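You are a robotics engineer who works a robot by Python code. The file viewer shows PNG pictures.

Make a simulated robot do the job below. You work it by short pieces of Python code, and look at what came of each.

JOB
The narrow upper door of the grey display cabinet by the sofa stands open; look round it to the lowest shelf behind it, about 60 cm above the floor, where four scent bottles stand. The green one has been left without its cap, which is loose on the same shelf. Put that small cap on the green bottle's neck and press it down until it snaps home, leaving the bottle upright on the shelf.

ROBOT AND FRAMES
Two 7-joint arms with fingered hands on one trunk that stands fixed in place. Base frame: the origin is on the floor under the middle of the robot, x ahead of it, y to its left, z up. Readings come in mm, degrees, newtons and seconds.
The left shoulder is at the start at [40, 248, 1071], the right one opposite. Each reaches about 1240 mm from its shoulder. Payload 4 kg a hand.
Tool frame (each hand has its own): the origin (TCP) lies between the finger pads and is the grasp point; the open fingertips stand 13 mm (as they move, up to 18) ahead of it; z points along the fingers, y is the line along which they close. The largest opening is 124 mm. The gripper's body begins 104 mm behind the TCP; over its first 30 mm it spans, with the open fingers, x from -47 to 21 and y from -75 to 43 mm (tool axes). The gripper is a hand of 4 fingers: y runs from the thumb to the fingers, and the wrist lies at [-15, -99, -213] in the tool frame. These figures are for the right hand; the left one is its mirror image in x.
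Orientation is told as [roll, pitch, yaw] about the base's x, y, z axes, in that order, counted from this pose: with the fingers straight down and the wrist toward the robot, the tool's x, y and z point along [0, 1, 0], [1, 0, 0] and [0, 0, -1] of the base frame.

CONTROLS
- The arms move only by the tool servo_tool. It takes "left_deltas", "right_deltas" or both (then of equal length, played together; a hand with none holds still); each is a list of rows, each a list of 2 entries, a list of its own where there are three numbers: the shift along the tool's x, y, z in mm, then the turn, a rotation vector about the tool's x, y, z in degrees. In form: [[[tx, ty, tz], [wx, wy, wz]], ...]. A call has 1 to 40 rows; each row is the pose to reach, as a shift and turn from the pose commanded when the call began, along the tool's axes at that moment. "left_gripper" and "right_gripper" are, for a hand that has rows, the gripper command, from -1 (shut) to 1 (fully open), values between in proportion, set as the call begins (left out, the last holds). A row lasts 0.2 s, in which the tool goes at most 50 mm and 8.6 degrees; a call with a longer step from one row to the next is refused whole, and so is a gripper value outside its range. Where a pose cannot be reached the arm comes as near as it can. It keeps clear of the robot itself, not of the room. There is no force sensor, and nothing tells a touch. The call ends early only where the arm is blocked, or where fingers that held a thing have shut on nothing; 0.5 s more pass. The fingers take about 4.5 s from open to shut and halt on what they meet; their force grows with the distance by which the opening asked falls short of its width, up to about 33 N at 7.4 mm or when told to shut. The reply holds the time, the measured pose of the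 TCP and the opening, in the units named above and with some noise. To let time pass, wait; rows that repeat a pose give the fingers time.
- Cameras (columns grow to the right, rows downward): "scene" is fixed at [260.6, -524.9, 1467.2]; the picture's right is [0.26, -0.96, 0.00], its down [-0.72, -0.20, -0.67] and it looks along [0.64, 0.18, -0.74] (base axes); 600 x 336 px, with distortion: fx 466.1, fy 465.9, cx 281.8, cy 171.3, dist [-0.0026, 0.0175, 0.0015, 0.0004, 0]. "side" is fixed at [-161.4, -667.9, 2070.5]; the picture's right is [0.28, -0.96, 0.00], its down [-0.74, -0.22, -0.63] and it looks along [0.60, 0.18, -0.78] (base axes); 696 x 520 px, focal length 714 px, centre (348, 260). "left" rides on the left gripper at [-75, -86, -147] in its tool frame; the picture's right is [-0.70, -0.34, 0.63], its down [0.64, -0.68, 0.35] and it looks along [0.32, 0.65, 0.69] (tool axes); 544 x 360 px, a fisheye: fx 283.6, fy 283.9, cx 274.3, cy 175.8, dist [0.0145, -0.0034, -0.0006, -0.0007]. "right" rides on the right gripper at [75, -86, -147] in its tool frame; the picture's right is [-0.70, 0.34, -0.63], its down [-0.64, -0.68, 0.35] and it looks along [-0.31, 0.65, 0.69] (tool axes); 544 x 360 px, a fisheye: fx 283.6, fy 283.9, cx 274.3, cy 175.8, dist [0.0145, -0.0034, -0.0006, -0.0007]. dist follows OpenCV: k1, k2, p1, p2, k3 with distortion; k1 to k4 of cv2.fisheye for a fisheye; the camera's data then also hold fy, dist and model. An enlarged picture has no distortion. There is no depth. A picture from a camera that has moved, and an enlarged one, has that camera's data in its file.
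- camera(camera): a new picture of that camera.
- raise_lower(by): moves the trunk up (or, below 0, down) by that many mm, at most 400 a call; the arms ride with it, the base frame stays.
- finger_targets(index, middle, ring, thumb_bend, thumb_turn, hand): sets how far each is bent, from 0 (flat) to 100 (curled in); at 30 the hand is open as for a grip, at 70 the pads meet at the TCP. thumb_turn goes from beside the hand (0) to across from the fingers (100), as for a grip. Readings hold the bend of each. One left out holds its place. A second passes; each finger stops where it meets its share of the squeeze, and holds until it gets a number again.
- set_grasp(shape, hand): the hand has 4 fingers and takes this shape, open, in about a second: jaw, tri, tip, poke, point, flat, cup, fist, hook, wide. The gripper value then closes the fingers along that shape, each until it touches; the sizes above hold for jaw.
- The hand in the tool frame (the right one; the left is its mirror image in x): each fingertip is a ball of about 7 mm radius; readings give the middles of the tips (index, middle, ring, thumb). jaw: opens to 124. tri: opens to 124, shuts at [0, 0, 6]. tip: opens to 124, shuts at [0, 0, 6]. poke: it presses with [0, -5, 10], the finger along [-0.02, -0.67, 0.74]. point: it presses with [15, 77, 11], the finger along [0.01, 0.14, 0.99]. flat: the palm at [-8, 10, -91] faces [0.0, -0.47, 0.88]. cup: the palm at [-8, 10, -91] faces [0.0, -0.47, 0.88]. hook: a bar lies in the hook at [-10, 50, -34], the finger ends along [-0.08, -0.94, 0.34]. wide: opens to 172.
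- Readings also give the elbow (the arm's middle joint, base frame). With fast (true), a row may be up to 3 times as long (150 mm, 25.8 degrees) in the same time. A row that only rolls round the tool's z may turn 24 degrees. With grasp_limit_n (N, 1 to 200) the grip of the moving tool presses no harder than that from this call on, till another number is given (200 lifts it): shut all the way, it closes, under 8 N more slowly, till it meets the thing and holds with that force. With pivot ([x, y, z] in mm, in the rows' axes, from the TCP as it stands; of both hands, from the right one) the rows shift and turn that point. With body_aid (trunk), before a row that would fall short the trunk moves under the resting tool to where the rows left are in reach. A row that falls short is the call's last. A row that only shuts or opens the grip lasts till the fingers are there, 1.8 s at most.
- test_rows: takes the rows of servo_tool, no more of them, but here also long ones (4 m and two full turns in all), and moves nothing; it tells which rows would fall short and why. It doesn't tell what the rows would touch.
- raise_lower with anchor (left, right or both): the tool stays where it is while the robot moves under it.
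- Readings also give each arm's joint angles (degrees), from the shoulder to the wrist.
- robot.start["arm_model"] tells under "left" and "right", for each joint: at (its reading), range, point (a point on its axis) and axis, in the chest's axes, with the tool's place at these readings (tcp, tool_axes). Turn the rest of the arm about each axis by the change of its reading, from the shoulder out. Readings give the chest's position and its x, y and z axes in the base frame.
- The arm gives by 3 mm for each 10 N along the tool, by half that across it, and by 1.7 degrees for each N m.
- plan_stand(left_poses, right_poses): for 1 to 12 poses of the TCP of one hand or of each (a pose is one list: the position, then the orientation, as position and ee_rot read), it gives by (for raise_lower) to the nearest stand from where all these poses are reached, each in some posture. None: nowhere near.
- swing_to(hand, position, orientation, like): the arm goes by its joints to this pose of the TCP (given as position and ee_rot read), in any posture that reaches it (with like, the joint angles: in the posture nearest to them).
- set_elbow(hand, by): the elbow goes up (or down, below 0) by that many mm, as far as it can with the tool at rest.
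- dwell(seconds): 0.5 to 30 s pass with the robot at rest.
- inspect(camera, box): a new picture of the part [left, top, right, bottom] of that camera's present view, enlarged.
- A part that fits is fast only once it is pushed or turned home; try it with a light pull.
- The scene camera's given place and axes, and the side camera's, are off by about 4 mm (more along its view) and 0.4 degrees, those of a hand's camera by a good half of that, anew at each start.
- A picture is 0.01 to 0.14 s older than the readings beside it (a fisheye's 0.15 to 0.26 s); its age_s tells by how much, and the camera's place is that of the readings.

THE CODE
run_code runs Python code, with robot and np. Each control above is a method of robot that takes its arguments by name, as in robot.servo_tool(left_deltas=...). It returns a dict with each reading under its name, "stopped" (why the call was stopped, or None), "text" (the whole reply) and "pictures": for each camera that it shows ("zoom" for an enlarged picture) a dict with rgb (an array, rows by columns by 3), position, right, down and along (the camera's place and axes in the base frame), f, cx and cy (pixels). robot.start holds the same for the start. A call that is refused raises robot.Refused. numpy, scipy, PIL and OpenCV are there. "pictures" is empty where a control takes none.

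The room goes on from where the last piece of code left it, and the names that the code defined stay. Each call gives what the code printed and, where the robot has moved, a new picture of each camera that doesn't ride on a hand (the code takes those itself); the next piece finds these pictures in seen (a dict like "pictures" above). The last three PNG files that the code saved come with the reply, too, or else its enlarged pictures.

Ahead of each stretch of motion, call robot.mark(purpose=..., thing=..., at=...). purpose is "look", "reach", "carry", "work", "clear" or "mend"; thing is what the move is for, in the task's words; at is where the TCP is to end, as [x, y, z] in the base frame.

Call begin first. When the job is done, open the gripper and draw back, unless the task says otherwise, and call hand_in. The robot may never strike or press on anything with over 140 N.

Request:
begin()

```text
The code runs in /workdir/runs/start0.
clock: 0.0
left_position: [727.4, -64.8, 888.7]
left_ee_rot: [0.1, 0.1, 0.0]
left_grip_width: 123.7
left_shape: jaw
left_bend: [30.0, 30.0, 30.0, 30.0, 98.0]
left_fingertips: [[-8.5, 68.3, 5.2], [9.0, 69.1, 5.1], [25.5, 69.9, 0.0], [-0.2, -69.4, 1.3]]
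left_joint angles: [73.7, 16.1, -57.1, 107.0, 33.8, -107.1, 63.4]
left_elbow: [508.8, 363.0, 877.1]
right_position: [538.5, -673.9, 888.3]
right_ee_rot: [0.0, 0.1, -0.1]
right_grip_width: 123.9
right_shape: jaw
right_bend: [30.0, 30.0, 30.0, 30.0, 98.0]
right_fingertips: [[8.4, 69.1, 4.6], [-8.6, 68.8, 5.0], [-26.4, 69.7, 0.4], [0.3, -68.5, 0.6]]
right_joint angles: [26.2, 119.1, -36.5, 116.4, 98.7, -28.3, 16.2]
right_elbow: [-4.2, -714.4, 1298.3]
trunk travel left (down, up): [-233.0, 244.0]
chest position: [5.2, -4.1, 1074.5]
chest axes: [[0.9891, 0.0006, -0.1473], [0.0, 1.0, 0.0039], [0.1473, -0.0038, 0.9891]]
at 0 s; pictures: scene, side
```

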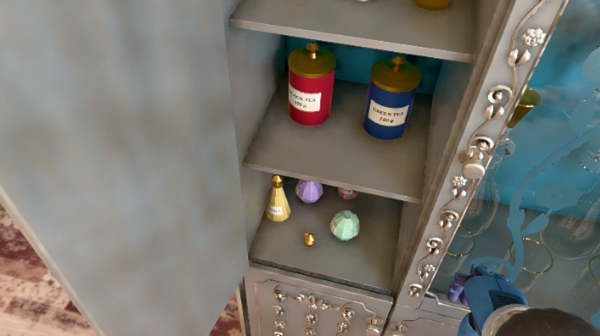

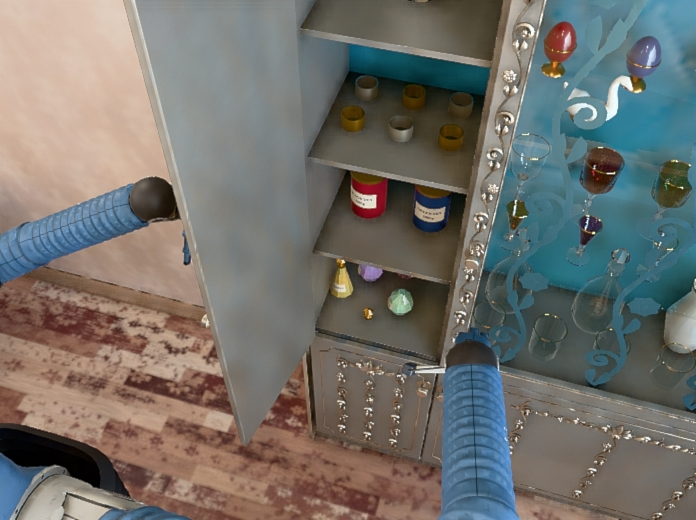

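```python
print(robot.start.keys())
print(robot.start['arm_model'])
from PIL import Image
def save(p,name):
    Image.fromarray(np.array(p['rgb']).astype(np.uint8)).save(name)
def info(p): return {k:(np.round(v,4).tolist() if not isinstance(v,str) else v) for k,v in p.items() if k!='rgb'}
for k,p in robot.start['pictures'].items(): print(k,info(p))
z1=robot.inspect(camera='scene',box=[240,160,400,300])['pictures']['zoom']; save(z1,'z1.png'); print(info(z1), z1['rgb'].shape)
z2=robot.inspect(camera='side',box=[310,240,450,370])['pictures']['zoom']; save(z2,'z2.png'); print(info(z2), z2['rgb'].shape)
r=robot.camera(camera='right'); save(r['pictures']['right'],'r.png'); print(info(r['pictures']['right']))
```

```text
dict_keys(['stopped', 'text', 'clock', 'left_position', 'left_ee_rot', 'left_grip_width', 'left_shape', 'left_bend', 'left_fingertips', 'left_joint angles', 'left_elbow', 'right_position', 'right_ee_rot', 'right_grip_width', 'right_shape', 'right_bend', 'right_fingertips', 'right_joint angles', 'right_elbow', 'trunk travel left (down, up)', 'chest position', 'chest axes', 'pictures', 'arm_model'])
{'left': {'at': [73.67, 16.13, -57.13, 106.97, 33.8, -107.15, 63.38], 'range': [[-66.0, 170.0], [-23.0, 147.0], [-147.0, 147.0], [2.0, 144.0], [-164.0, 164.0], [-115.0, 115.0], [-172.0, 172.0]], 'point': [[35.4, 166.9, 0.9], [35.4, 252.2, 0.6], [179.4, 295.3, -41.1], [529.2, 366.4, -121.7], [579.0, 236.8, -46.5], [607.9, -40.9, 122.5], [647.2, -41.2, 84.1]], 'axis': [[-0.0006, -1.0, 0.0038], [0.2772, 0.0035, 0.9608], [-0.9232, -0.2762, 0.2674], [-0.0883, -0.5246, -0.8467], [-0.0885, 0.8508, -0.5179], [-0.6252, -0.4522, -0.6361], [-0.7149, 0.0048, 0.6993]], 'slides': [False, False, False, False, False, False, False], 'tcp': [737.8, -57.3, -73.3], 'tool_axes': [[0.0002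, 1.0, -0.0067], [0.9887, 0.0008, 0.1501], [0.1501, -0.0067, -0.9887]]}, 'right': {'at': [26.23, 119.1, -36.5, 116.44, 98.7, -28.32, 16.23], 'range': [[-66.0, 170.0], [-23.0, 147.0], [-147.0, 147.0], [2.0, 144.0], [-164.0, 164.0], [-115.0, 115.0], [-172.0, 172.0]], 'point': [[35.2, -158.6, 2.1], [35.1, -243.9, 2.5], [1.3, -379.9, 70.9], [-43.1, -708.0, 226.7], [111.0, -721.5, 194.8], [420.5, -679.6, 100.1], [459.9, -680.0, 61.7]], 'axis': [[-0.0006, -1.0, 0.0038], [-0.8952, -0.0012, -0.4457], [-0.2173, -0.872, 0.4387], [0.2195, 0.3942, 0.8924], [0.9484, 0.1284, -0.29], [0.1931, -0.9591, 0.2068], [0.7156, -0.0066, -0.6985]], 'slides': [False, False, False, False, False, False, False], 'tcp': [550.7, -666.3, -95.8], 'tool_axes': [[0.0023, 1.0, -0.0071], [0.9885, -0.0012, 0.1511], [0.1511, -0.0073, -0.9885]]}}
scene {'position': [260.6, -524.9, 1467.2], 'right': [0.2648, -0.9643, 0.0], 'down': [-0.7182, -0.1972, -0.6673], 'along': [0.6435, 0.1767, -0.7448], 'f': 466.1, 'cx': 281.8, 'cy': 171.3, 'fy': 465.9, 'dist': [-0.0026, 0.0175, 0.0015, 0.0004, 0.0], 'model': 'radial', 'age_s': 0.039}
right {'position': [452.8, -597.3, 1035.5], 'right': [0.3359, -0.6968, 0.6337], 'down': [-0.6826, -0.6437, -0.3461], 'along': [0.6491, -0.3163, -0.6919], 'f': 283.6, 'cx': 274.3, 'cy': 175.8, 'fy': 283.9, 'dist': [0.0145, -0.0034, -0.0006, -0.0007], 'model': 'fisheye', 'age_s': 0.21}
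left {'position': [641.8, -139.5, 1034.0], 'right': [-0.3365, -0.6964, -0.634], 'down': [-0.6823, 0.6443, -0.3455], 'along': [0.649, 0.3163, -0.6919], 'f': 283.6, 'cx': 274.3, 'cy': 175.8, 'fy': 283.9, 'dist': [0.0145, -0.0034, -0.0006, -0.0007], 'model': 'fisheye', 'age_s': 0.243}
side {'position': [-161.4, -667.9, 2070.5], 'right': [0.2839, -0.9588, 0.0], 'down': [-0.7448, -0.2205, -0.6298], 'along': [0.6039, 0.1788, -0.7768], 'f': 714.3, 'cx': 348.0, 'cy': 260.0, 'age_s': 0.042}
{'position': [260.6, -524.9, 1467.2], 'right': [0.2648, -0.9643, 0.0], 'down': [-0.7182, -0.1972, -0.6673], 'along': [0.6435, 0.1767, -0.7448], 'f': 1105.4, 'cx': 209.3, 'cy': 26.9, 'age_s': 0.039} (332, 600, 3)
{'position': [-161.4, -667.9, 2070.5], 'right': [0.2839, -0.9588, 0.0], 'down': [-0.7448, -0.2205, -0.6298], 'along': [0.6039, 0.1788, -0.7768], 'f': 2857.4, 'cx': 220.0, 'cy': 80.0, 'age_s': 0.042} (520, 696, 3)
{'position': [452.8, -597.3, 1035.5], 'right': [0.3359, -0.6968, 0.6337], 'down': [-0.6826, -0.6437, -0.3461], 'along': [0.6491, -0.3163, -0.6919], 'f': 283.6, 'cx': 274.3, 'cy': 175.8, 'fy': 283.9, 'dist': [0.0145, -0.0034, -0.0006, -0.0007], 'model': 'fisheye', 'age_s': 0.21}
at 0 s; pictures: z1.png, z2.png, r.png
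```

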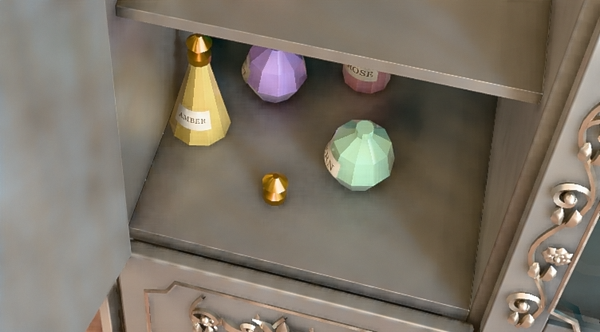

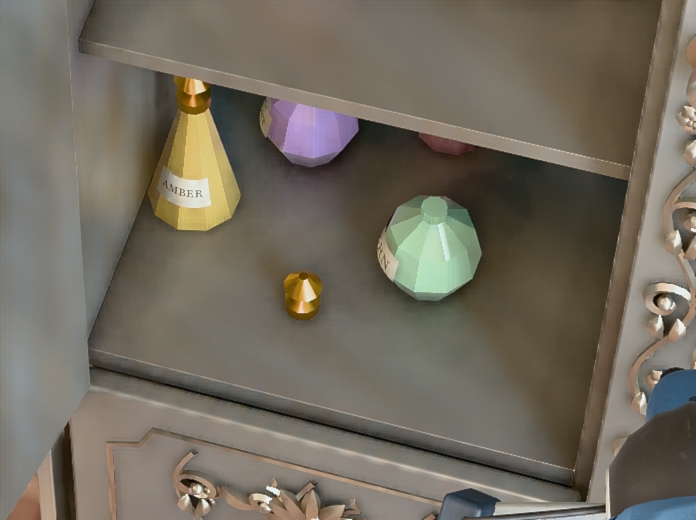

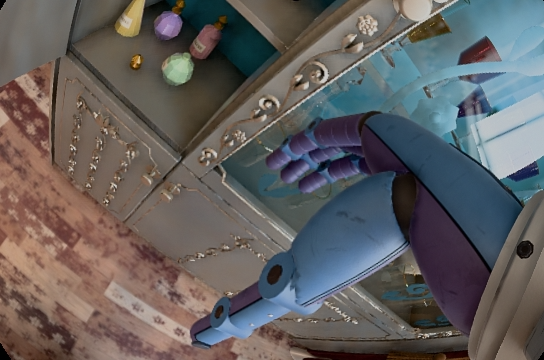

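```python
z3=robot.inspect(camera='right',box=[105,0,235,100])['pictures']['zoom']; save(z3,'z3.png'); print(info(z3), z3['rgb'].shape)
z4=robot.inspect(camera='scene',box=[285,200,375,252])['pictures']['zoom']; save(z4,'z4.png'); print(info(z4), z4['rgb'].shape)
z5=robot.inspect(camera='side',box=[340,270,430,335])['pictures']['zoom']; save(z5,'z5.png'); print(info(z5), z5['rgb'].shape)
```

```text
{'position': [452.8, -597.3, 1035.5], 'right': [0.3359, -0.6968, 0.6337], 'down': [-0.6826, -0.6437, -0.3461], 'along': [0.6491, -0.3163, -0.6919], 'f': 833.8, 'cx': 662.7, 'cy': 730.2, 'age_s': 0.21} (544, 544, 3)
{'position': [260.6, -524.9, 1467.2], 'right': [0.2648, -0.9643, 0.0], 'down': [-0.7182, -0.1972, -0.6673], 'along': [0.6435, 0.1767, -0.7448], 'f': 2975.3, 'cx': -7.7, 'cy': -183.1, 'age_s': 0.039} (332, 600, 3)
{'position': [-161.4, -667.9, 2070.5], 'right': [0.2839, -0.9588, 0.0], 'down': [-0.7448, -0.2205, -0.6298], 'along': [0.6039, 0.1788, -0.7768], 'f': 5524.3, 'cx': 61.9, 'cy': -68.7, 'age_s': 0.042} (520, 696, 3)
at 0 s; pictures: z3.png, z4.png, z5.png
```

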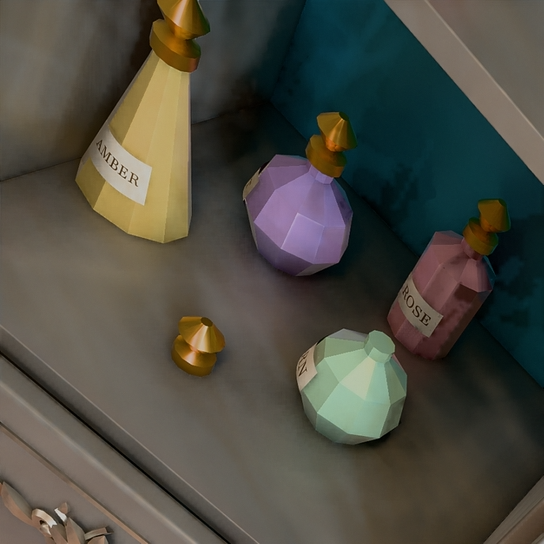

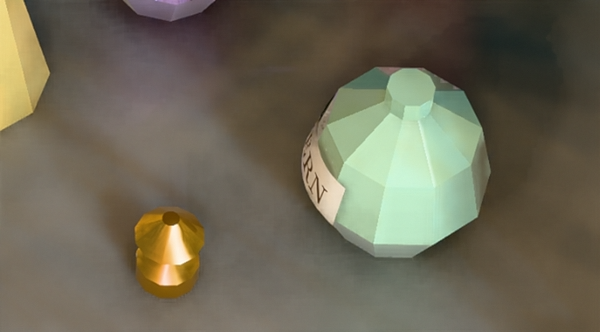

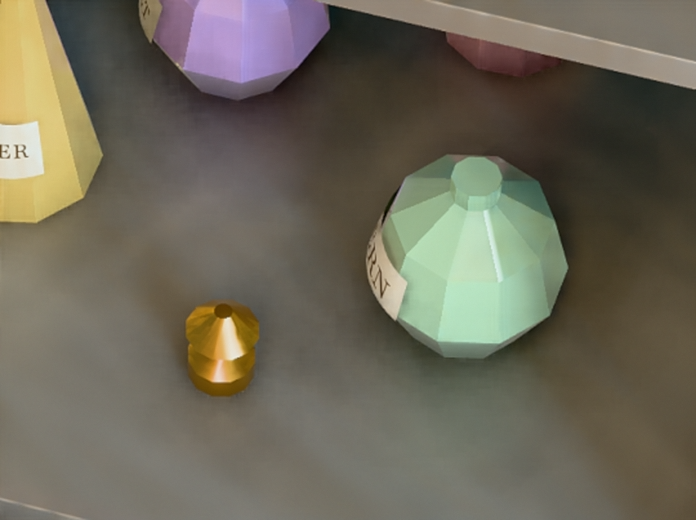

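```python
import cv2
from scipy.spatial.transform import Rotation as Rot
def ray(p,u,v):
    f=p['f']; fy=p.get('fy',f)
    if p.get('model')=='fisheye':
        K=np.array([[f,0,p['cx']],[0,fy,p['cy']],[0,0,1.]])
        x,y=cv2.fisheye.undistortPoints(np.array([[[u,v]]],float),K,np.array(p['dist'],float))[0,0]
    elif p.get('model')=='radial':
        K=np.array([[f,0,p['cx']],[0,fy,p['cy']],[0,0,1.]])
        x,y=cv2.undistortPoints(np.array([[[u,v]]],float),K,np.array(p['dist'],float))[0,0]
    else: x=(u-p['cx'])/f; y=(v-p['cy'])/fy
    d=x*np.array(p['right'])+y*np.array(p['down'])+np.array(p['along'])
    return np.array(p['position'],float), d/np.linalg.norm(d)
def proj(p,P):
    P=np.atleast_2d(np.array(P,float))-np.array(p['position'])
    c=np.stack([P@np.array(p['right']),P@np.array(p['down']),P@np.array(p['along'])],1)
    f=p['f']; fy=p.get('fy',f)
    K=np.array([[f,0,p['cx']],[0,fy,p['cy']],[0,0,1.]])
    if p.get('model')=='fisheye':
        return cv2.fisheye.projectPoints(c[None],np.zeros(3),np.zeros(3),K,np.array(p['dist'],float))[0][0]
    return cv2.projectPoints(c,np.zeros(3),np.zeros(3),K,np.array(p.get('dist',[0,0,0,0,0]),float))[0][:,0]
def tri(obs):
    A=np.zeros((3,3));b=np.zeros(3);rs=[ray(*o) for o in obs]
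    for o,d in rs:
        M=np.eye(3)-np.outer(d,d);A+=M;b+=M@o
    X=np.linalg.solve(A,b)
    return X.round(1),[round(float(np.linalg.norm(np.cross(X-o,d))),1) for o,d in rs]
def onz(p,u,v,z):
    o,d=ray(p,u,v); return (o+d*(z-o[2])/d[2]).round(1)
print('cap top',tri([(z3,207,321),(z4,171,218),(z5,223,310)]))
print('neck top',tri([(z3,381,342),(z4,411,87),(z5,476,176)]))
print('cap top',tri([(z3,207,321),(z4,171,218)]))
print('neck top',tri([(z3,381,342),(z4,411,87)]))
S=robot.start['pictures']
print('shelf FL',tri([(z1,131,226),(z2,90,349)]))
print('shelf FR',tri([(z1,469,309),(z2,574,469)]))
print('up shelf FL top',tri([(z1,118,6),(z2,80,39)]))
print('up shelf FR top',tri([(z1,542,93),(z2,630,165)]))
save(S['left'],'l.png')
z6=robot.inspect(camera='right',box=[0,0,300,200])['pictures']['zoom']; save(z6,'z6.png'); print(info(z6))
Image.fromarray(r['pictures']['right']['rgb']).resize((1632,1080),Image.LANCZOS).save('r.png')
```

```text
cap top (array([ 802. , -434.4,  660.7]), [3.4, 2.3, 1.1])
neck top (array([ 852.1, -499.9,  690.9]), [5.2, 3.2, 2.1])
cap top (array([ 800.7, -434.5,  661.5]), [2.8, 2.8])
neck top (array([ 848.3, -499.6,  693.8]), [4.2, 4.2])
shelf FL (array([ 789.5, -300.5,  544. ]), [0.8, 0.8])
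shelf FR (array([ 744.4, -617.6,  618.6]), [0.6, 0.6])
up shelf FL top (array([ 788.8, -307.2,  857.2]), [1.4, 1.4])
up shelf FR top (array([ 760.4, -616.7,  891.5]), [0.6, 0.6])
{'position': [452.8, -597.3, 1035.5], 'right': [0.3359, -0.6968, 0.6337], 'down': [-0.6826, -0.6437, -0.3461], 'along': [0.6491, -0.3163, -0.6919], 'f': 239.6, 'cx': 513.6, 'cy': 513.6, 'age_s': 0.21}
at 0 s; pictures: l.png, z6.png, r.png
```

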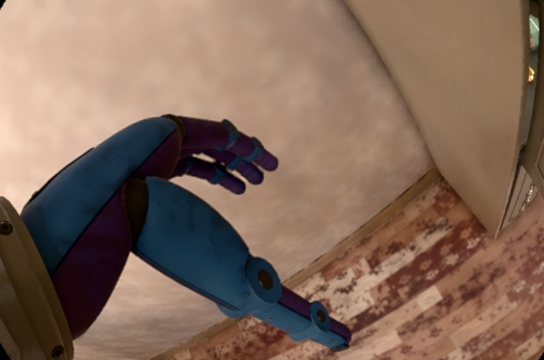

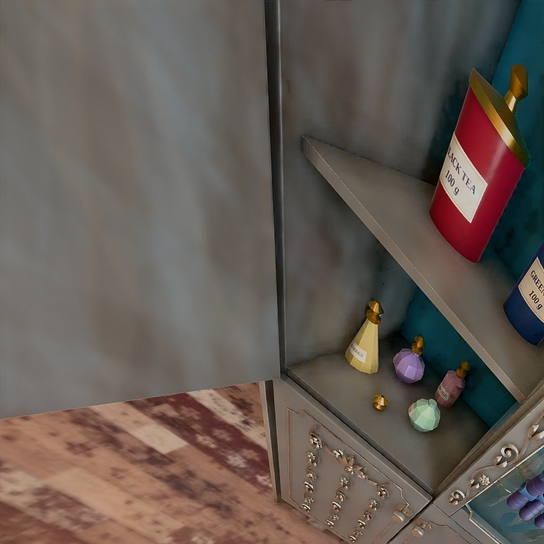

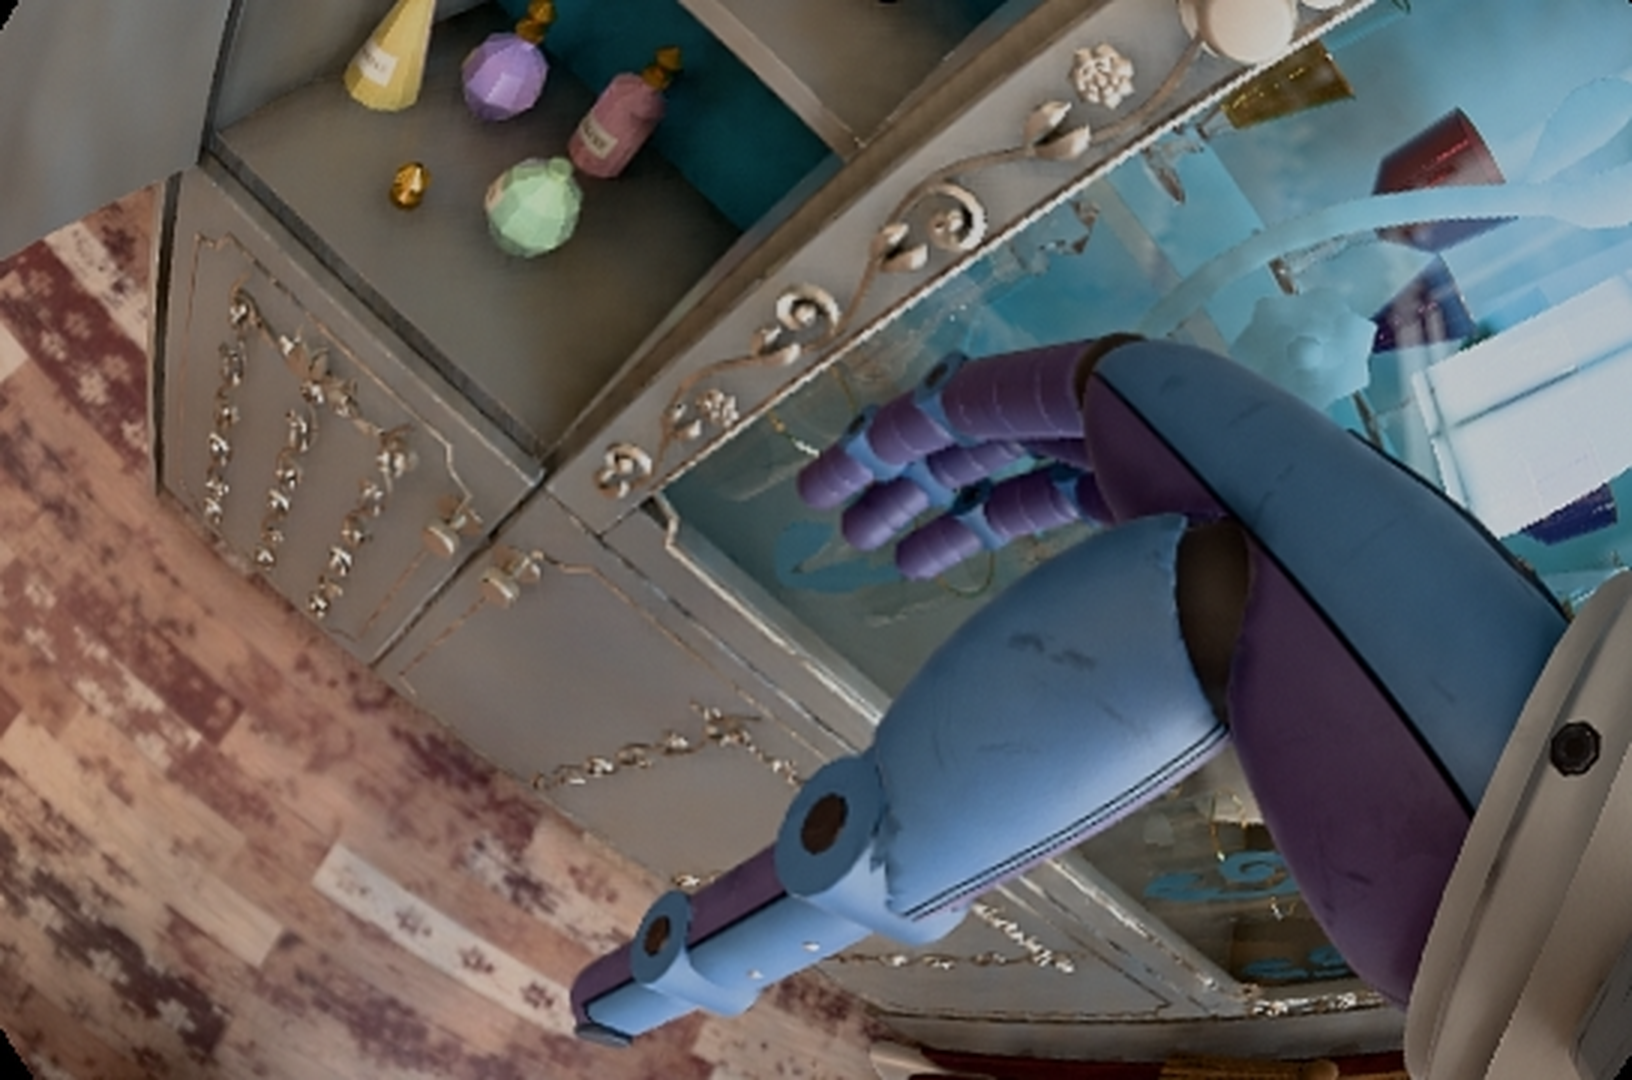

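```python
R0=r['pictures']['right']
print('shelf FL',tri([(z1,131,226),(z2,90,349),(z6,287,368)]))
print('up shelf FL top',tri([(z1,118,6),(z2,80,39),(z6,303,135)]))
print('up shelf FL bot',tri([(z1,118,16),(z2,80,52),(z6,303,149)]))
print('amber top',tri([(z1,199,36),(z6,373,300)]))
for z in (600,610,620,630):
    print(z,onz(z1,131,226,z),onz(z2,90,349,z),onz(z6,287,368,z),'|',onz(z1,469,309,z),onz(z2,574,469,z),onz(R0,537/3,452/3,z))
for z in (870,880,890,900):
    print(z,onz(z1,118,6,z),onz(z2,80,39,z),onz(z6,303,135,z),'|',onz(z1,542,93,z),onz(z2,630,165,z),onz(R0,860/3,140/3,z))
print('door bottom outer corner',[onz(S['side'],245,443,z) for z in (590,600,610)], [onz(S['side'],313,340,z) for z in (590,600,610)])
a=robot.inspect(camera='right',box=[125,48,150,75])['pictures']['zoom']; save(a,'a.png'); print(info(a))
b=robot.inspect(camera='right',box=[155,45,200,90])['pictures']['zoom']; save(b,'b.png'); print(info(b))
c=robot.inspect(camera='right',box=[185,5,235,62])['pictures']['zoom']; save(c,'c.png'); print(info(c))
```

```text
shelf FL (array([ 737.4, -320.7,  628.3]), [3.5, 0.7, 3.0])
up shelf FL top (array([ 764.3, -315.6,  885.1]), [2.9, 1.6, 3.1])
up shelf FL bot (array([ 763. , -315.9,  876.2]), [2.4, 1.4, 2.2])
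amber top (array([ 862.3, -345.9,  749.2]), [5.8, 5.8])
600 [ 757.2 -314.9  600. ] [ 754.7 -313.2  600. ] [ 753.5 -301.6  600. ] | [ 755.7 -619.8  600. ] [ 755.3 -616.8  600. ] [ 746.5 -603.9  600. ]
610 [ 751.5 -317.3  610. ] [ 748.5 -315.6  610. ] [ 746.6 -308.4  610. ] | [ 750.  -618.7  610. ] [ 749.  -617.1  610. ] [ 739.8 -603.8  610. ]
620 [ 745.8 -319.7  620. ] [ 742.2 -318.   620. ] [ 739.7 -315.2  620. ] | [ 744.3 -617.6  620. ] [ 742.8 -617.5  620. ] [ 733.  -603.6  620. ]
630 [ 740.1 -322.1  630. ] [ 736.  -320.5  630. ] [ 732.7 -322.   630. ] | [ 738.6 -616.5  630. ] [ 736.6 -617.8  630. ] [ 726.3 -603.5  630. ]
870 [ 778.7 -312.8  870. ] [ 777.8 -309.9  870. ] [ 790.5 -287.7  870. ] | [ 778.3 -620.3  870. ] [ 778.  -615.6  870. ] [ 787.5 -609.   870. ]
880 [ 770.  -316.3  880. ] [ 770.  -312.9  880. ] [ 770.1 -306.4  880. ] | [ 769.6 -618.7  880. ] [ 770.1 -616.   880. ] [ 767.2 -608.3  880. ]
890 [ 761.4 -319.9  890. ] [ 762.2 -315.9  890. ] [ 749.7 -325.1  890. ] | [ 761.  -617.1  890. ] [ 762.3 -616.5  890. ] [ 747.  -607.6  890. ]
900 [ 752.7 -323.4  900. ] [ 754.4 -318.9  900. ] [ 729.3 -343.8  900. ] | [ 752.3 -615.5  900. ] [ 754.5 -616.9  900. ] [ 726.8 -606.9  900. ]
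door bottom outer corner [array([ 425.9, -256.7,  590. ]), array([ 421.9, -259.5,  600. ]), array([ 418. , -262.3,  610. ])] [array([ 723.7, -316.6,  590. ]), array([ 717.7, -318.9,  600. ]), array([ 711.7, -321.3,  610. ])]
{'position': [452.8, -597.3, 1035.5], 'right': [0.3359, -0.6968, 0.6337], 'down': [-0.6826, -0.6437, -0.3461], 'along': [0.6491, -0.3163, -0.6919], 'f': 2029.4, 'cx': 1402.7, 'cy': 1216.4, 'age_s': 0.21}
{'position': [452.8, -597.3, 1035.5], 'right': [0.3359, -0.6968, 0.6337], 'down': [-0.6826, -0.6437, -0.3461], 'along': [0.6491, -0.3163, -0.6919], 'f': 2029.4, 'cx': 1041.2, 'cy': 1130.7, 'age_s': 0.21}
{'position': [452.8, -597.3, 1035.5], 'right': [0.3359, -0.6968, 0.6337], 'down': [-0.6826, -0.6437, -0.3461], 'along': [0.6491, -0.3163, -0.6919], 'f': 1918.8, 'cx': 769.2, 'cy': 1360.7, 'age_s': 0.21}
at 0 s; pictures: a.png, b.png, c.png
```

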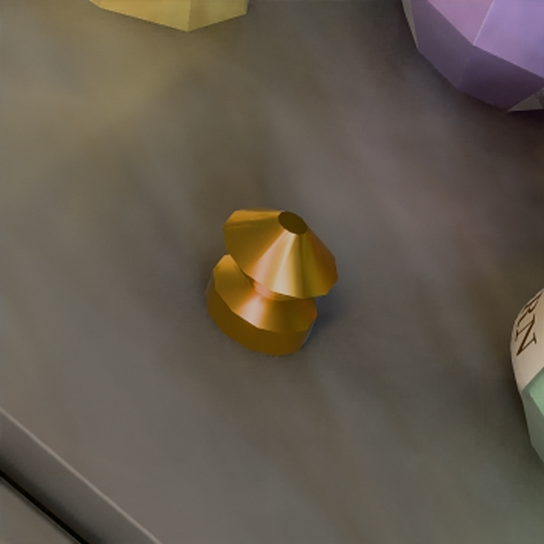

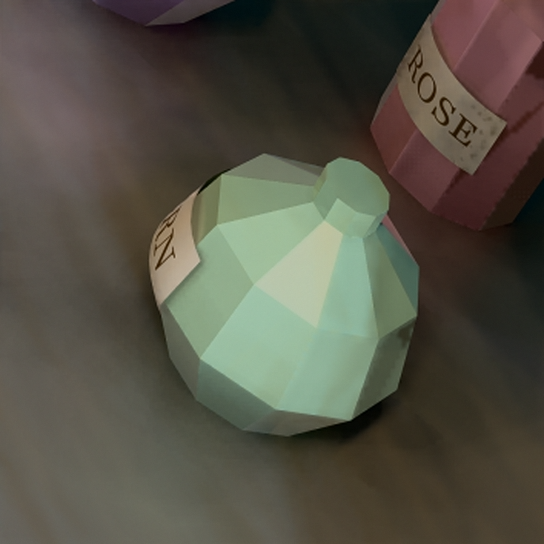

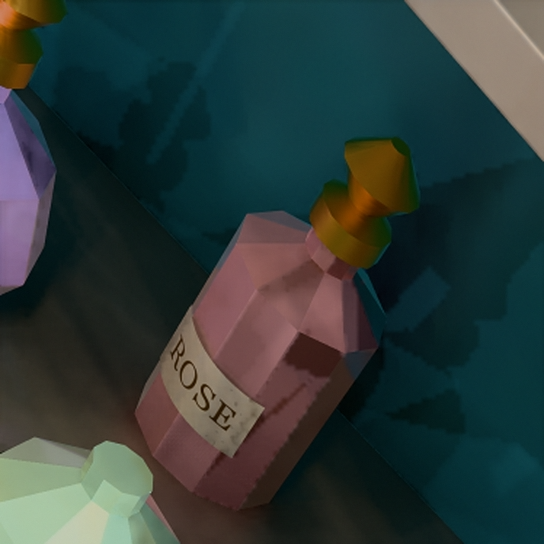

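```python
def ring(C,r,h,n=40,R=np.eye(3),ph=0):
    t=np.linspace(0,2*np.pi,n+1)+ph
    return np.array(C)+np.stack([r*np.cos(t),r*np.sin(t),np.full_like(t,h)],1)@R.T
def overlay(p,curves,box=None,s=3,col=(255,0,0)):
    im=np.array(p['rgb']).astype(np.uint8)
    if box is None: box=[0,0,im.shape[1],im.shape[0]]
    im=cv2.resize(im[box[1]:box[3],box[0]:box[2]],None,fx=s,fy=s,interpolation=cv2.INTER_CUBIC)
    for cu in curves:
        q=(proj(p,cu)-np.array(box[:2])+0.5)*s-0.5
        if len(q)==1: cv2.circle(im,tuple(np.round(q[0]).astype(int)),2,col,-1)
        else: cv2.polylines(im,[np.round(q*16).astype(np.int32)],False,col,1,cv2.LINE_AA,4)
    return im
capprof=[(11.5,0),(11.5,10),(5,17),(12.5,25),(3,37)]
ims=[]
for p,uv,box,s in [(a,(292.5,222),[190,190,360,370],3),(z4,(171,218),[120,190,220,310],4.5),(z5,(223,310),[170,290,275,410],4.5)]:
    T=onz(p,*uv,660); C=T-[0,0,capprof[-1][1]]; print(C)
    ims.append(overlay(p,[ring(C,*q) for q in capprof],box,s))
Image.fromarray(np.hstack(ims)).save('o.png')
def Rtool(psi,th):
    psi,th=np.radians([psi,th])
    y=np.array([np.cos(psi),np.sin(psi),0]); ad=np.array([np.sin(psi),-np.cos(psi),0])
    z=np.sin(th)*ad-np.cos(th)*np.array([0,0,1.]); return np.stack([np.cross(y,z),y,z],1)
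RB=np.array([[0,1,0],[1,0,0],[0,0,-1.]]).T
def R_of(e): return Rot.from_euler('xyz',e,degrees=True).as_matrix()@RB
def e_of(R): return Rot.from_matrix(R@RB.T).as_euler('xyz',degrees=True)
P0=np.array(robot.start['right_position']);Rc0=R_of(robot.start['right_ee_rot'])
def row(P0,R0_,P,R): return [(R0_.T@(np.array(P)-P0)).tolist(),Rot.from_matrix(R0_.T@R).as_rotvec(degrees=True).tolist()]
Rg=Rtool(65,68);print(e_of(Rg),Rg.round(3))
t=robot.test_rows(right_deltas=[row(P0,Rc0,[660,-480,730],Rg),row(P0,Rc0,[797,-434,642],Rg),row(P0,Rc0,[847,-500,720],Rg)])
print(t['text'])
print('knob',tri([(S['scene'],474,170),(R0,1245/3,15/3)]))
print('purple cap top?',onz(z3,344,116,720),onz(z3,344,116,730),'rose',onz(z3,502,201,730))
```

```text
[ 798.4 -433.   623. ]
[ 804.6 -435.7  623. ]
[ 803.8 -434.4  623. ]
[-68.   0.  65.] [[-0.34   0.423  0.84 ]
 [ 0.158  0.906 -0.392]
 [-0.927  0.    -0.375]]
every row is in reach
right fingertips at the last pose, as now bent (base frame): [[877.0, -437.0, 714.0], [883.0, -439.0, 730.0], [885.0, -439.0, 748.0], [818.0, -561.0, 723.0]]
knob (array([ 706.1, -650.4, 1029.2]), [4.3, 4.3])
purple cap top? [ 928.3 -400.2  720. ] [ 913.2 -406.5  730. ] rose [ 975.8 -480.9  730. ]
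at 0 s; pictures: scene, side, o.png
```

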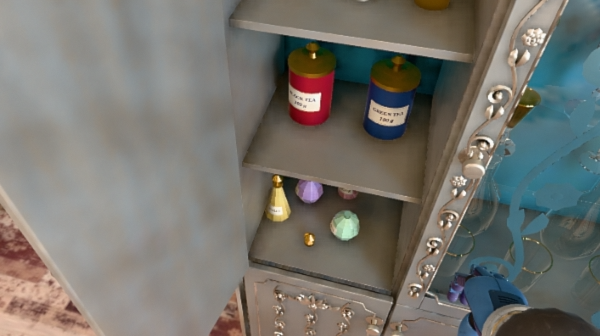

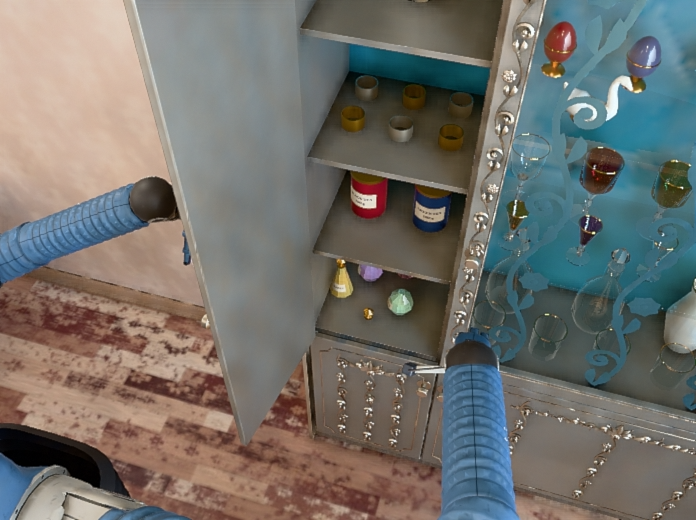

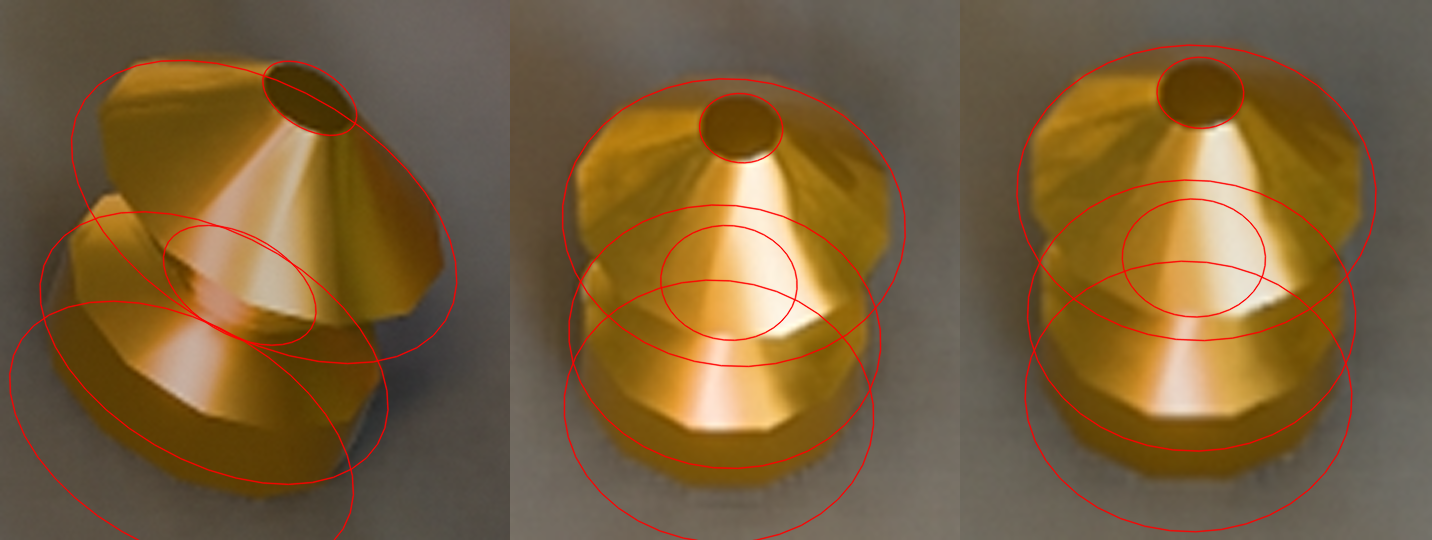

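```python
robot.mark(purpose='reach',thing='small cap of the green bottle',at=[797,-432,645])
st=robot.set_grasp(shape='tip',hand='right')
def show(s):
    for k in s:
        if k.startswith('right') or k in('stopped','clock','left_position','chest position'): print(k,s[k])
show(st)
p=robot.camera(camera='right')['pictures']['right']; Image.fromarray(p['rgb']).resize((1088,720),Image.LANCZOS).save('r.png')
AM=robot.start['arm_model']['right']
CH=np.array(robot.start['chest axes']).T; CP=np.array(robot.start['chest position'])
def fk(q):
    R=np.eye(3);t=np.zeros(3);pts=[];ax=[]
    for i in range(7):
        a_=np.array(AM['axis'][i]);p_=np.array(AM['point'][i])
        pts.append(CH@(R@p_+t)+CP);ax.append(CH@R@a_)
        Ri=Rot.from_rotvec(a_*np.radians(q[i]-AM['at'][i])).as_matrix()
        t=t+R@(p_-Ri@p_);R=R@Ri
    return CH@(R@np.array(AM['tcp'])+t)+CP, CH@R@np.array(AM['tool_axes']).T, np.array(pts),np.array(ax)
def ik(q,P,R):
    q=np.array(q,float)
    for _ in range(20):
        p_,r_,pts,ax=fk(q)
        J=np.vstack([np.cross(ax,p_-pts).T/1000,ax.T])
        e=np.r_[(P-p_)/1000,Rot.from_matrix(R@r_.T).as_rotvec()]
        q+=np.degrees(J.T@np.linalg.solve(J@J.T+1e-4*np.eye(6),e))
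    return q
def slerp(Ra,Rb,s): return Ra@Rot.from_rotvec(s*Rot.from_matrix(Ra.T@Rb).as_rotvec()).as_matrix()
q=np.array(st['right_joint angles'])
W=[(P0,Rc0),(np.array([705,-450,690.]),Rg),(np.array([797,-432,645.]),Rg),(np.array([847,-498,720.]),Rg)]
for (Pa,Ra),(Pb,Rb) in zip(W[:-1],W[1:]):
    for s in np.linspace(0,1,6)[1:]:
        q=ik(q,Pa+(Pb-Pa)*s,slerp(Ra,Rb,s)); f=fk(q); print(q.round(0),f[2][3].round(0),f[2][5].round(0))
```

```text
stopped None
clock 0.9
left_position [727.3, -65.0, 888.9]
right_position [538.3, -674.2, 888.1]
right_ee_rot [0.1, 0.2, -0.1]
right_grip_width 123.3
right_shape tip
right_bend [30.0, 91.0, 94.0, 31.0, 98.0]
right_fingertips [[0.1, 68.9, 4.6], [-7.8, -7.2, -53.8], [-23.8, -9.3, -65.5], [0.3, -68.5, 0.6]]
right_joint angles [26.3, 119.1, -36.6, 116.4, 98.8, -28.4, 16.1]
right_elbow [-4.2, -714.4, 1298.3]
chest position [5.2, -4.1, 1074.5]
[ 19. 114. -32. 122.  62. -24.  35.] [  33. -729. 1271.] [ 446. -623. 1048.]
[ 21. 102. -32. 125.  35. -31.  37.] [  50. -760. 1167.] [ 451. -566.  987.]
[ 21.  91. -33. 126.  16. -34.  28.] [  73. -768. 1066.] [ 459. -520.  920.]
[ 20.  80. -34. 124.   2. -32.  15.] [  92. -757.  971.] [ 471. -484.  852.]
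[ 21.  71. -38. 119. -11. -26.   3.] [ 110. -734.  894.] [ 489. -459.  784.]
[ 24.  69. -40. 116. -10. -25.   1.] [ 123. -725.  878.] [ 507. -455.  775.]
[ 26.  67. -42. 114.  -8. -25.  -1.] [ 137. -717.  864.] [ 526. -451.  766.]
[ 29.  65. -43. 111.  -7. -24.  -3.] [ 151. -708.  852.] [ 544. -448.  757.]
[ 31.  63. -45. 108.  -7. -23.  -5.] [ 165. -699.  841.] [ 563. -444.  748.]
[ 33.  61. -46. 106.  -6. -23.  -6.] [ 179. -689.  830.] [ 581. -441.  739.]
[ 36.  62. -48. 105.  -3. -22.  -7.] [ 185. -695.  845.] [ 591. -454.  754.]
[ 38.  63. -49. 104.  -0. -21.  -8.] [ 190. -700.  860.] [ 601. -467.  769.]
[ 41.  65. -51. 103.   3. -20.  -9.] [ 195. -705.  874.] [ 611. -480.  784.]
[ 44.  66. -53. 102.   6. -19. -11.] [ 200. -709.  889.] [ 621. -493.  799.]
[ 48.  67. -55. 101.   9. -18. -12.] [ 205. -713.  903.] [ 631. -507.  814.]
at 1 s; pictures: scene, side, r.png
```

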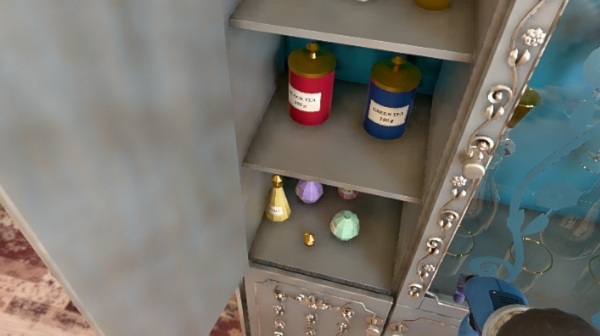

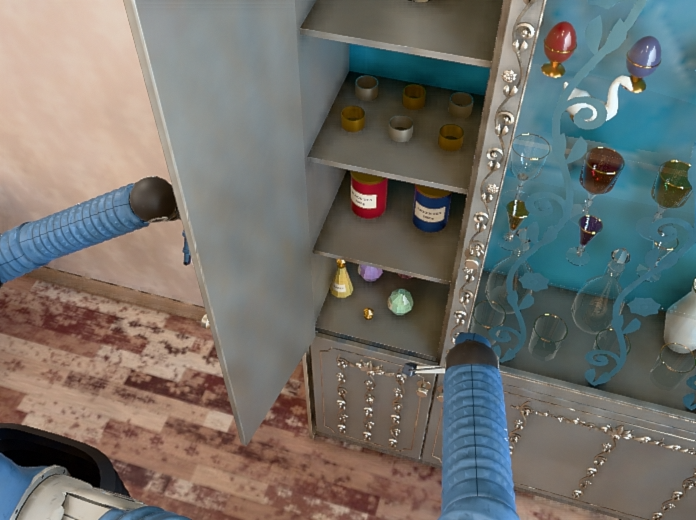

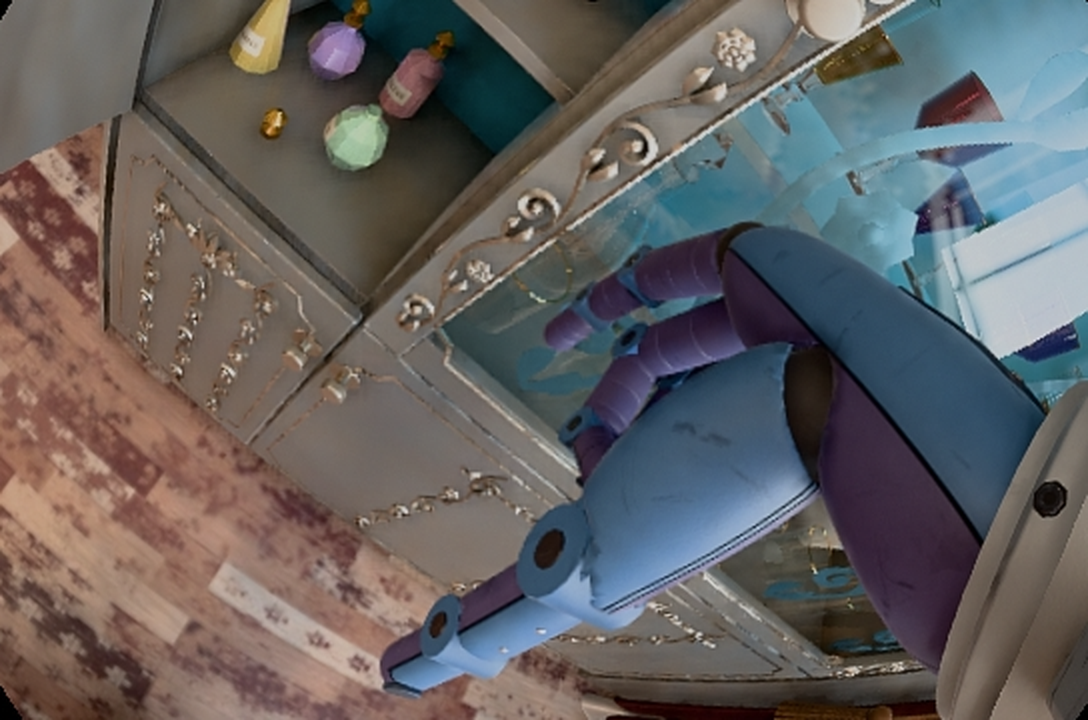

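```python
Pc=np.array([538.4,-674.0,888.2]); Rc=R_of([0,0.1,-0.05])
def smooth(s): return s*s*(3-2*s)
def play(poses,grip=None,**kw):
    global Pc,Rc,st
    rows=[row(Pc,Rc,P,R) for P,R in poses]
    if grip is not None: kw['right_gripper']=grip
    st=robot.servo_tool(right_deltas=rows,**kw)
    if st['stopped'] is None: Pc,Rc=np.array(poses[-1][0],float),poses[-1][1]
    else: print('STOPPED',st['text'])
    show(st); print('cmd',Pc.round(1),e_of(Rc).round(1)); return st
def line(P,R,n,Pa=None,Ra=None):
    Pa=Pc if Pa is None else np.array(Pa,float); Ra=Rc if Ra is None else Ra
    return [(Pa+(np.array(P,float)-Pa)*smooth(s),slerp(Ra,R,smooth(s))) for s in np.linspace(0,1,n+1)[1:]]
def zoom(cam,P,half,name=None):
    p=robot.camera(camera=cam)['pictures'][cam]; u,v=proj(p,P)[0]
    H,W_=p['rgb'].shape[:2]
    res=robot.inspect(camera=cam,box=[int(max(0,u-half)),int(max(0,v-half)),int(min(W_,u+half)),int(min(H,v+half))]); z=res['pictures']['zoom']
    if name: save(z,name)
    return z
play(line([700,-450,690],Rg,19),grip=-0.1)
st1=st
H1=robot.camera(camera='right')['pictures']['right']; Image.fromarray(H1['rgb']).resize((1088,720),Image.LANCZOS).save('r.png')
a1=zoom('right',[801,-434,645],24,'a.png'); b1=zoom('right',[850,-500,665],38,'b.png')
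print(info(a1),info(b1))
```

```text
stopped None
clock 5.9
left_position [727.2, -65.0, 888.9]
right_position [699.3, -448.2, 693.1]
right_ee_rot [-67.9, 0.2, 65.0]
right_grip_width 56.7
right_shape tip
right_bend [52.0, 93.0, 95.0, 52.0, 100.0]
right_fingertips [[-0.6, 35.2, 4.3], [-8.6, -6.8, -58.3], [-24.3, -9.8, -67.6], [0.8, -36.3, 5.1]]
right_joint angles [22.8, 73.2, -40.4, 120.6, -13.1, -27.0, 6.2]
right_elbow [107.4, -739.2, 911.0]
right joints allow a turn about the tool's z of [90.0, -200.0]
chest position [4.2, -3.4, 1073.6]
cmd [ 700. -450.  690.] [-68.   0.  65.]
{'position': [514.6, -458.3, 680.0], 'right': [-0.1543, 0.445, 0.8821], 'down': [0.2226, -0.8541, 0.4699], 'along': [0.9626, 0.2688, 0.0328], 'f': 2029.4, 'cx': 746.6, 'cy': 76.8, 'age_s': 0.207} {'position': [514.6, -458.3, 680.0], 'right': [-0.1543, 0.445, 0.8821], 'down': [0.2226, -0.8541, 0.4699], 'along': [0.9626, 0.2688, 0.0328], 'f': 1684.0, 'cx': 745.0, 'cy': -308.6, 'age_s': 0.207}
at 6 s; pictures: scene, side, r.png, a.png, b.png
```

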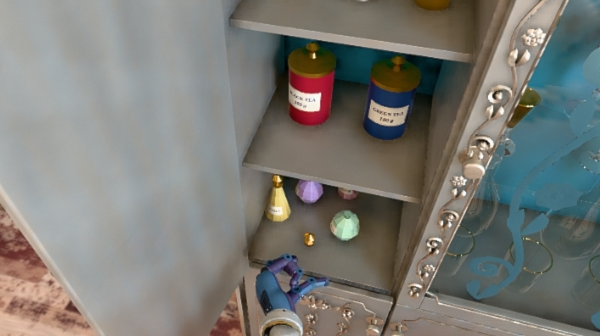

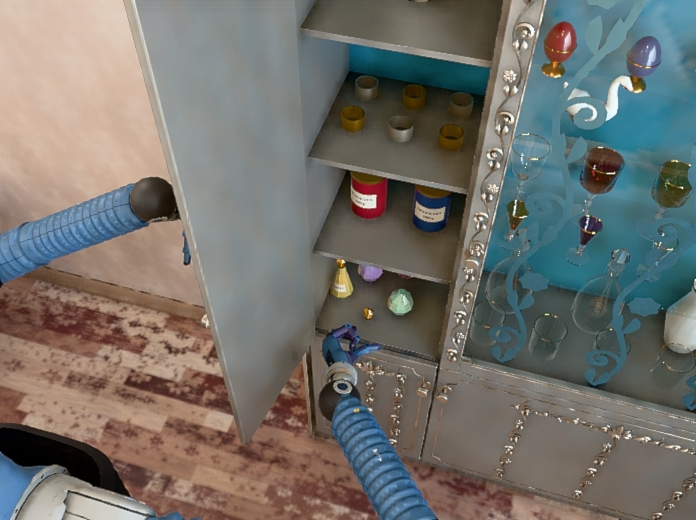

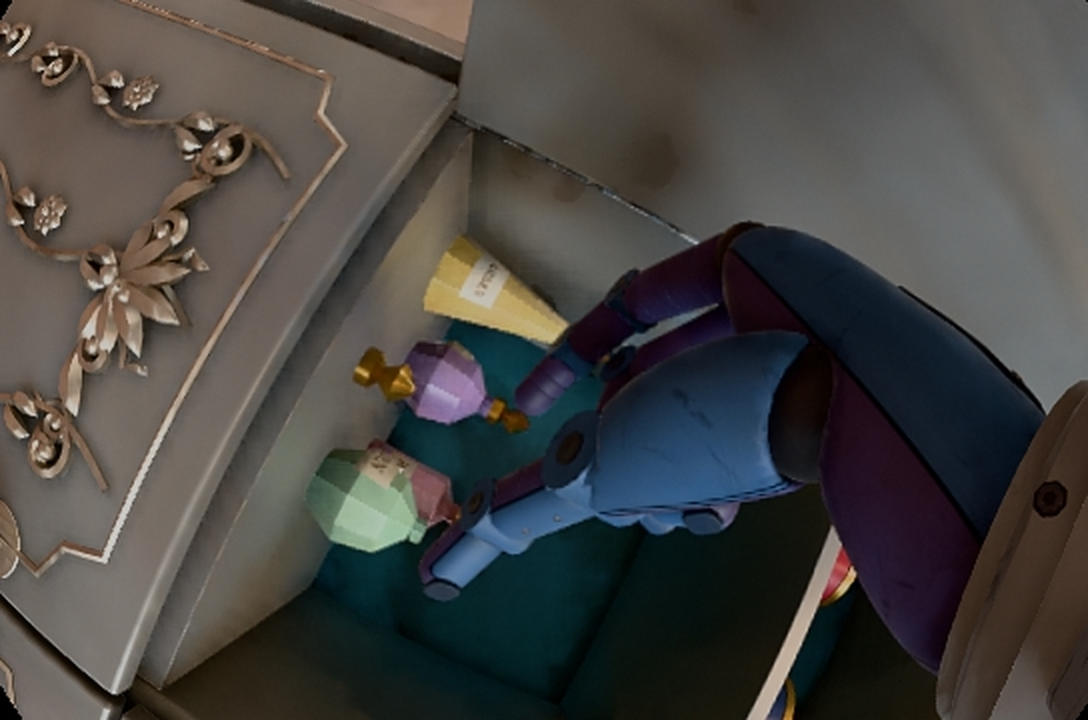

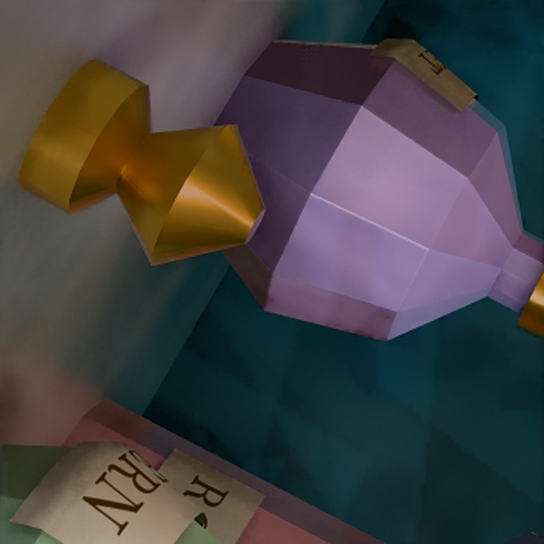

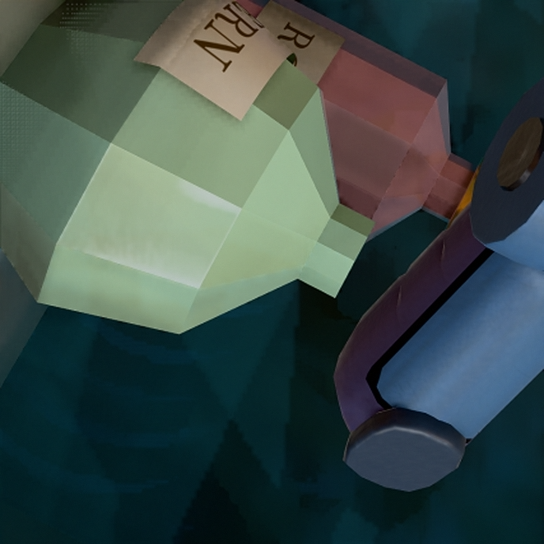

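```python
def upright(p,P,half=25,px=12):
    P=np.array(P,float);o=np.array(p['position'],float);al=P-o;D=np.linalg.norm(al);al/=D
    ri=np.cross(al,[0,0,1.]);ri/=np.linalg.norm(ri);dn=np.cross(al,ri)
    N=int(2*half*px);f=px*D
    q=dict(position=o,right=ri,down=dn,along=al,f=f,cx=N/2,cy=N/2)
    K1=np.array([[p['f'],0,p['cx']],[0,p['f'],p['cy']],[0,0,1]]);K2=np.array([[f,0,N/2],[0,f,N/2],[0,0,1]])
    Hm=K1@np.array([p['right'],p['down'],p['along']])@np.array([ri,dn,al]).T@np.linalg.inv(K2)
    im=cv2.warpPerspective(np.array(p['rgb']).astype(np.uint8),Hm,(N,N),flags=cv2.INTER_CUBIC|cv2.WARP_INVERSE_MAP)
    q['rgb']=(255*(im/255.)**0.7).astype(np.uint8)
    return q
def avg(n=8):
    Ps=[];Es=[];Ft=[]
    for _ in range(n):
        s=robot.camera(camera='right')
        if 'right_position' not in s: print(s.keys()); return
        Ps.append(s['right_position']);Es.append(s['right_ee_rot']);Ft.append(s['right_fingertips'])
    print('pos',np.mean(Ps,0).round(2),np.std(Ps,0).round(2),'rot',np.mean(Es,0).round(2),np.std(Es,0).round(2),'tips',np.mean(Ft,0).round(1)[[0,3]].tolist())
    return np.mean(Ps,0),R_of(np.mean(Es,0)),np.mean(Ft,0)
m=avg()
print('cap top',tri([(a,292.5,222),(a1,256,225)]), tri([(z4,171,218),(a1,256,225)]),tri([(z5,223,310),(a1,256,225)]))
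print('neck top',tri([(b,358,187),(b1,354,260)]),tri([(z4,411,87),(b1,354,260)]),tri([(z5,476,176),(b1,354,260)]))
ua=upright(a1,[802,-434,645]);ub=upright(b1,[851,-500,685])
c1=zoom('right',[925,-402,705],24); uc=upright(c1,[925,-402,705])
Image.fromarray(np.hstack([ua['rgb'],ub['rgb'],uc['rgb']])).save('o.png')
s1=zoom('scene',[705,-450,690],50,'s.png')
```

```text
dict_keys(['stopped', 'text', 'taken', 'pictures'])
cap top (array([ 818.4, -426.1,  637.3]), [2.8, 2.8]) (array([ 820.7, -430.8,  635.9]), [2.3, 2.3]) (array([ 820.3, -429.5,  636. ]), [0.9, 0.9])
neck top (array([ 862.4, -495.4,  676.8]), [2.9, 2.9]) (array([ 866.1, -500.4,  675.4]), [1.8, 1.8]) (array([ 865.3, -499. ,  675.5]), [0.5, 0.5])
at 6 s; pictures: o.png, s.png
```

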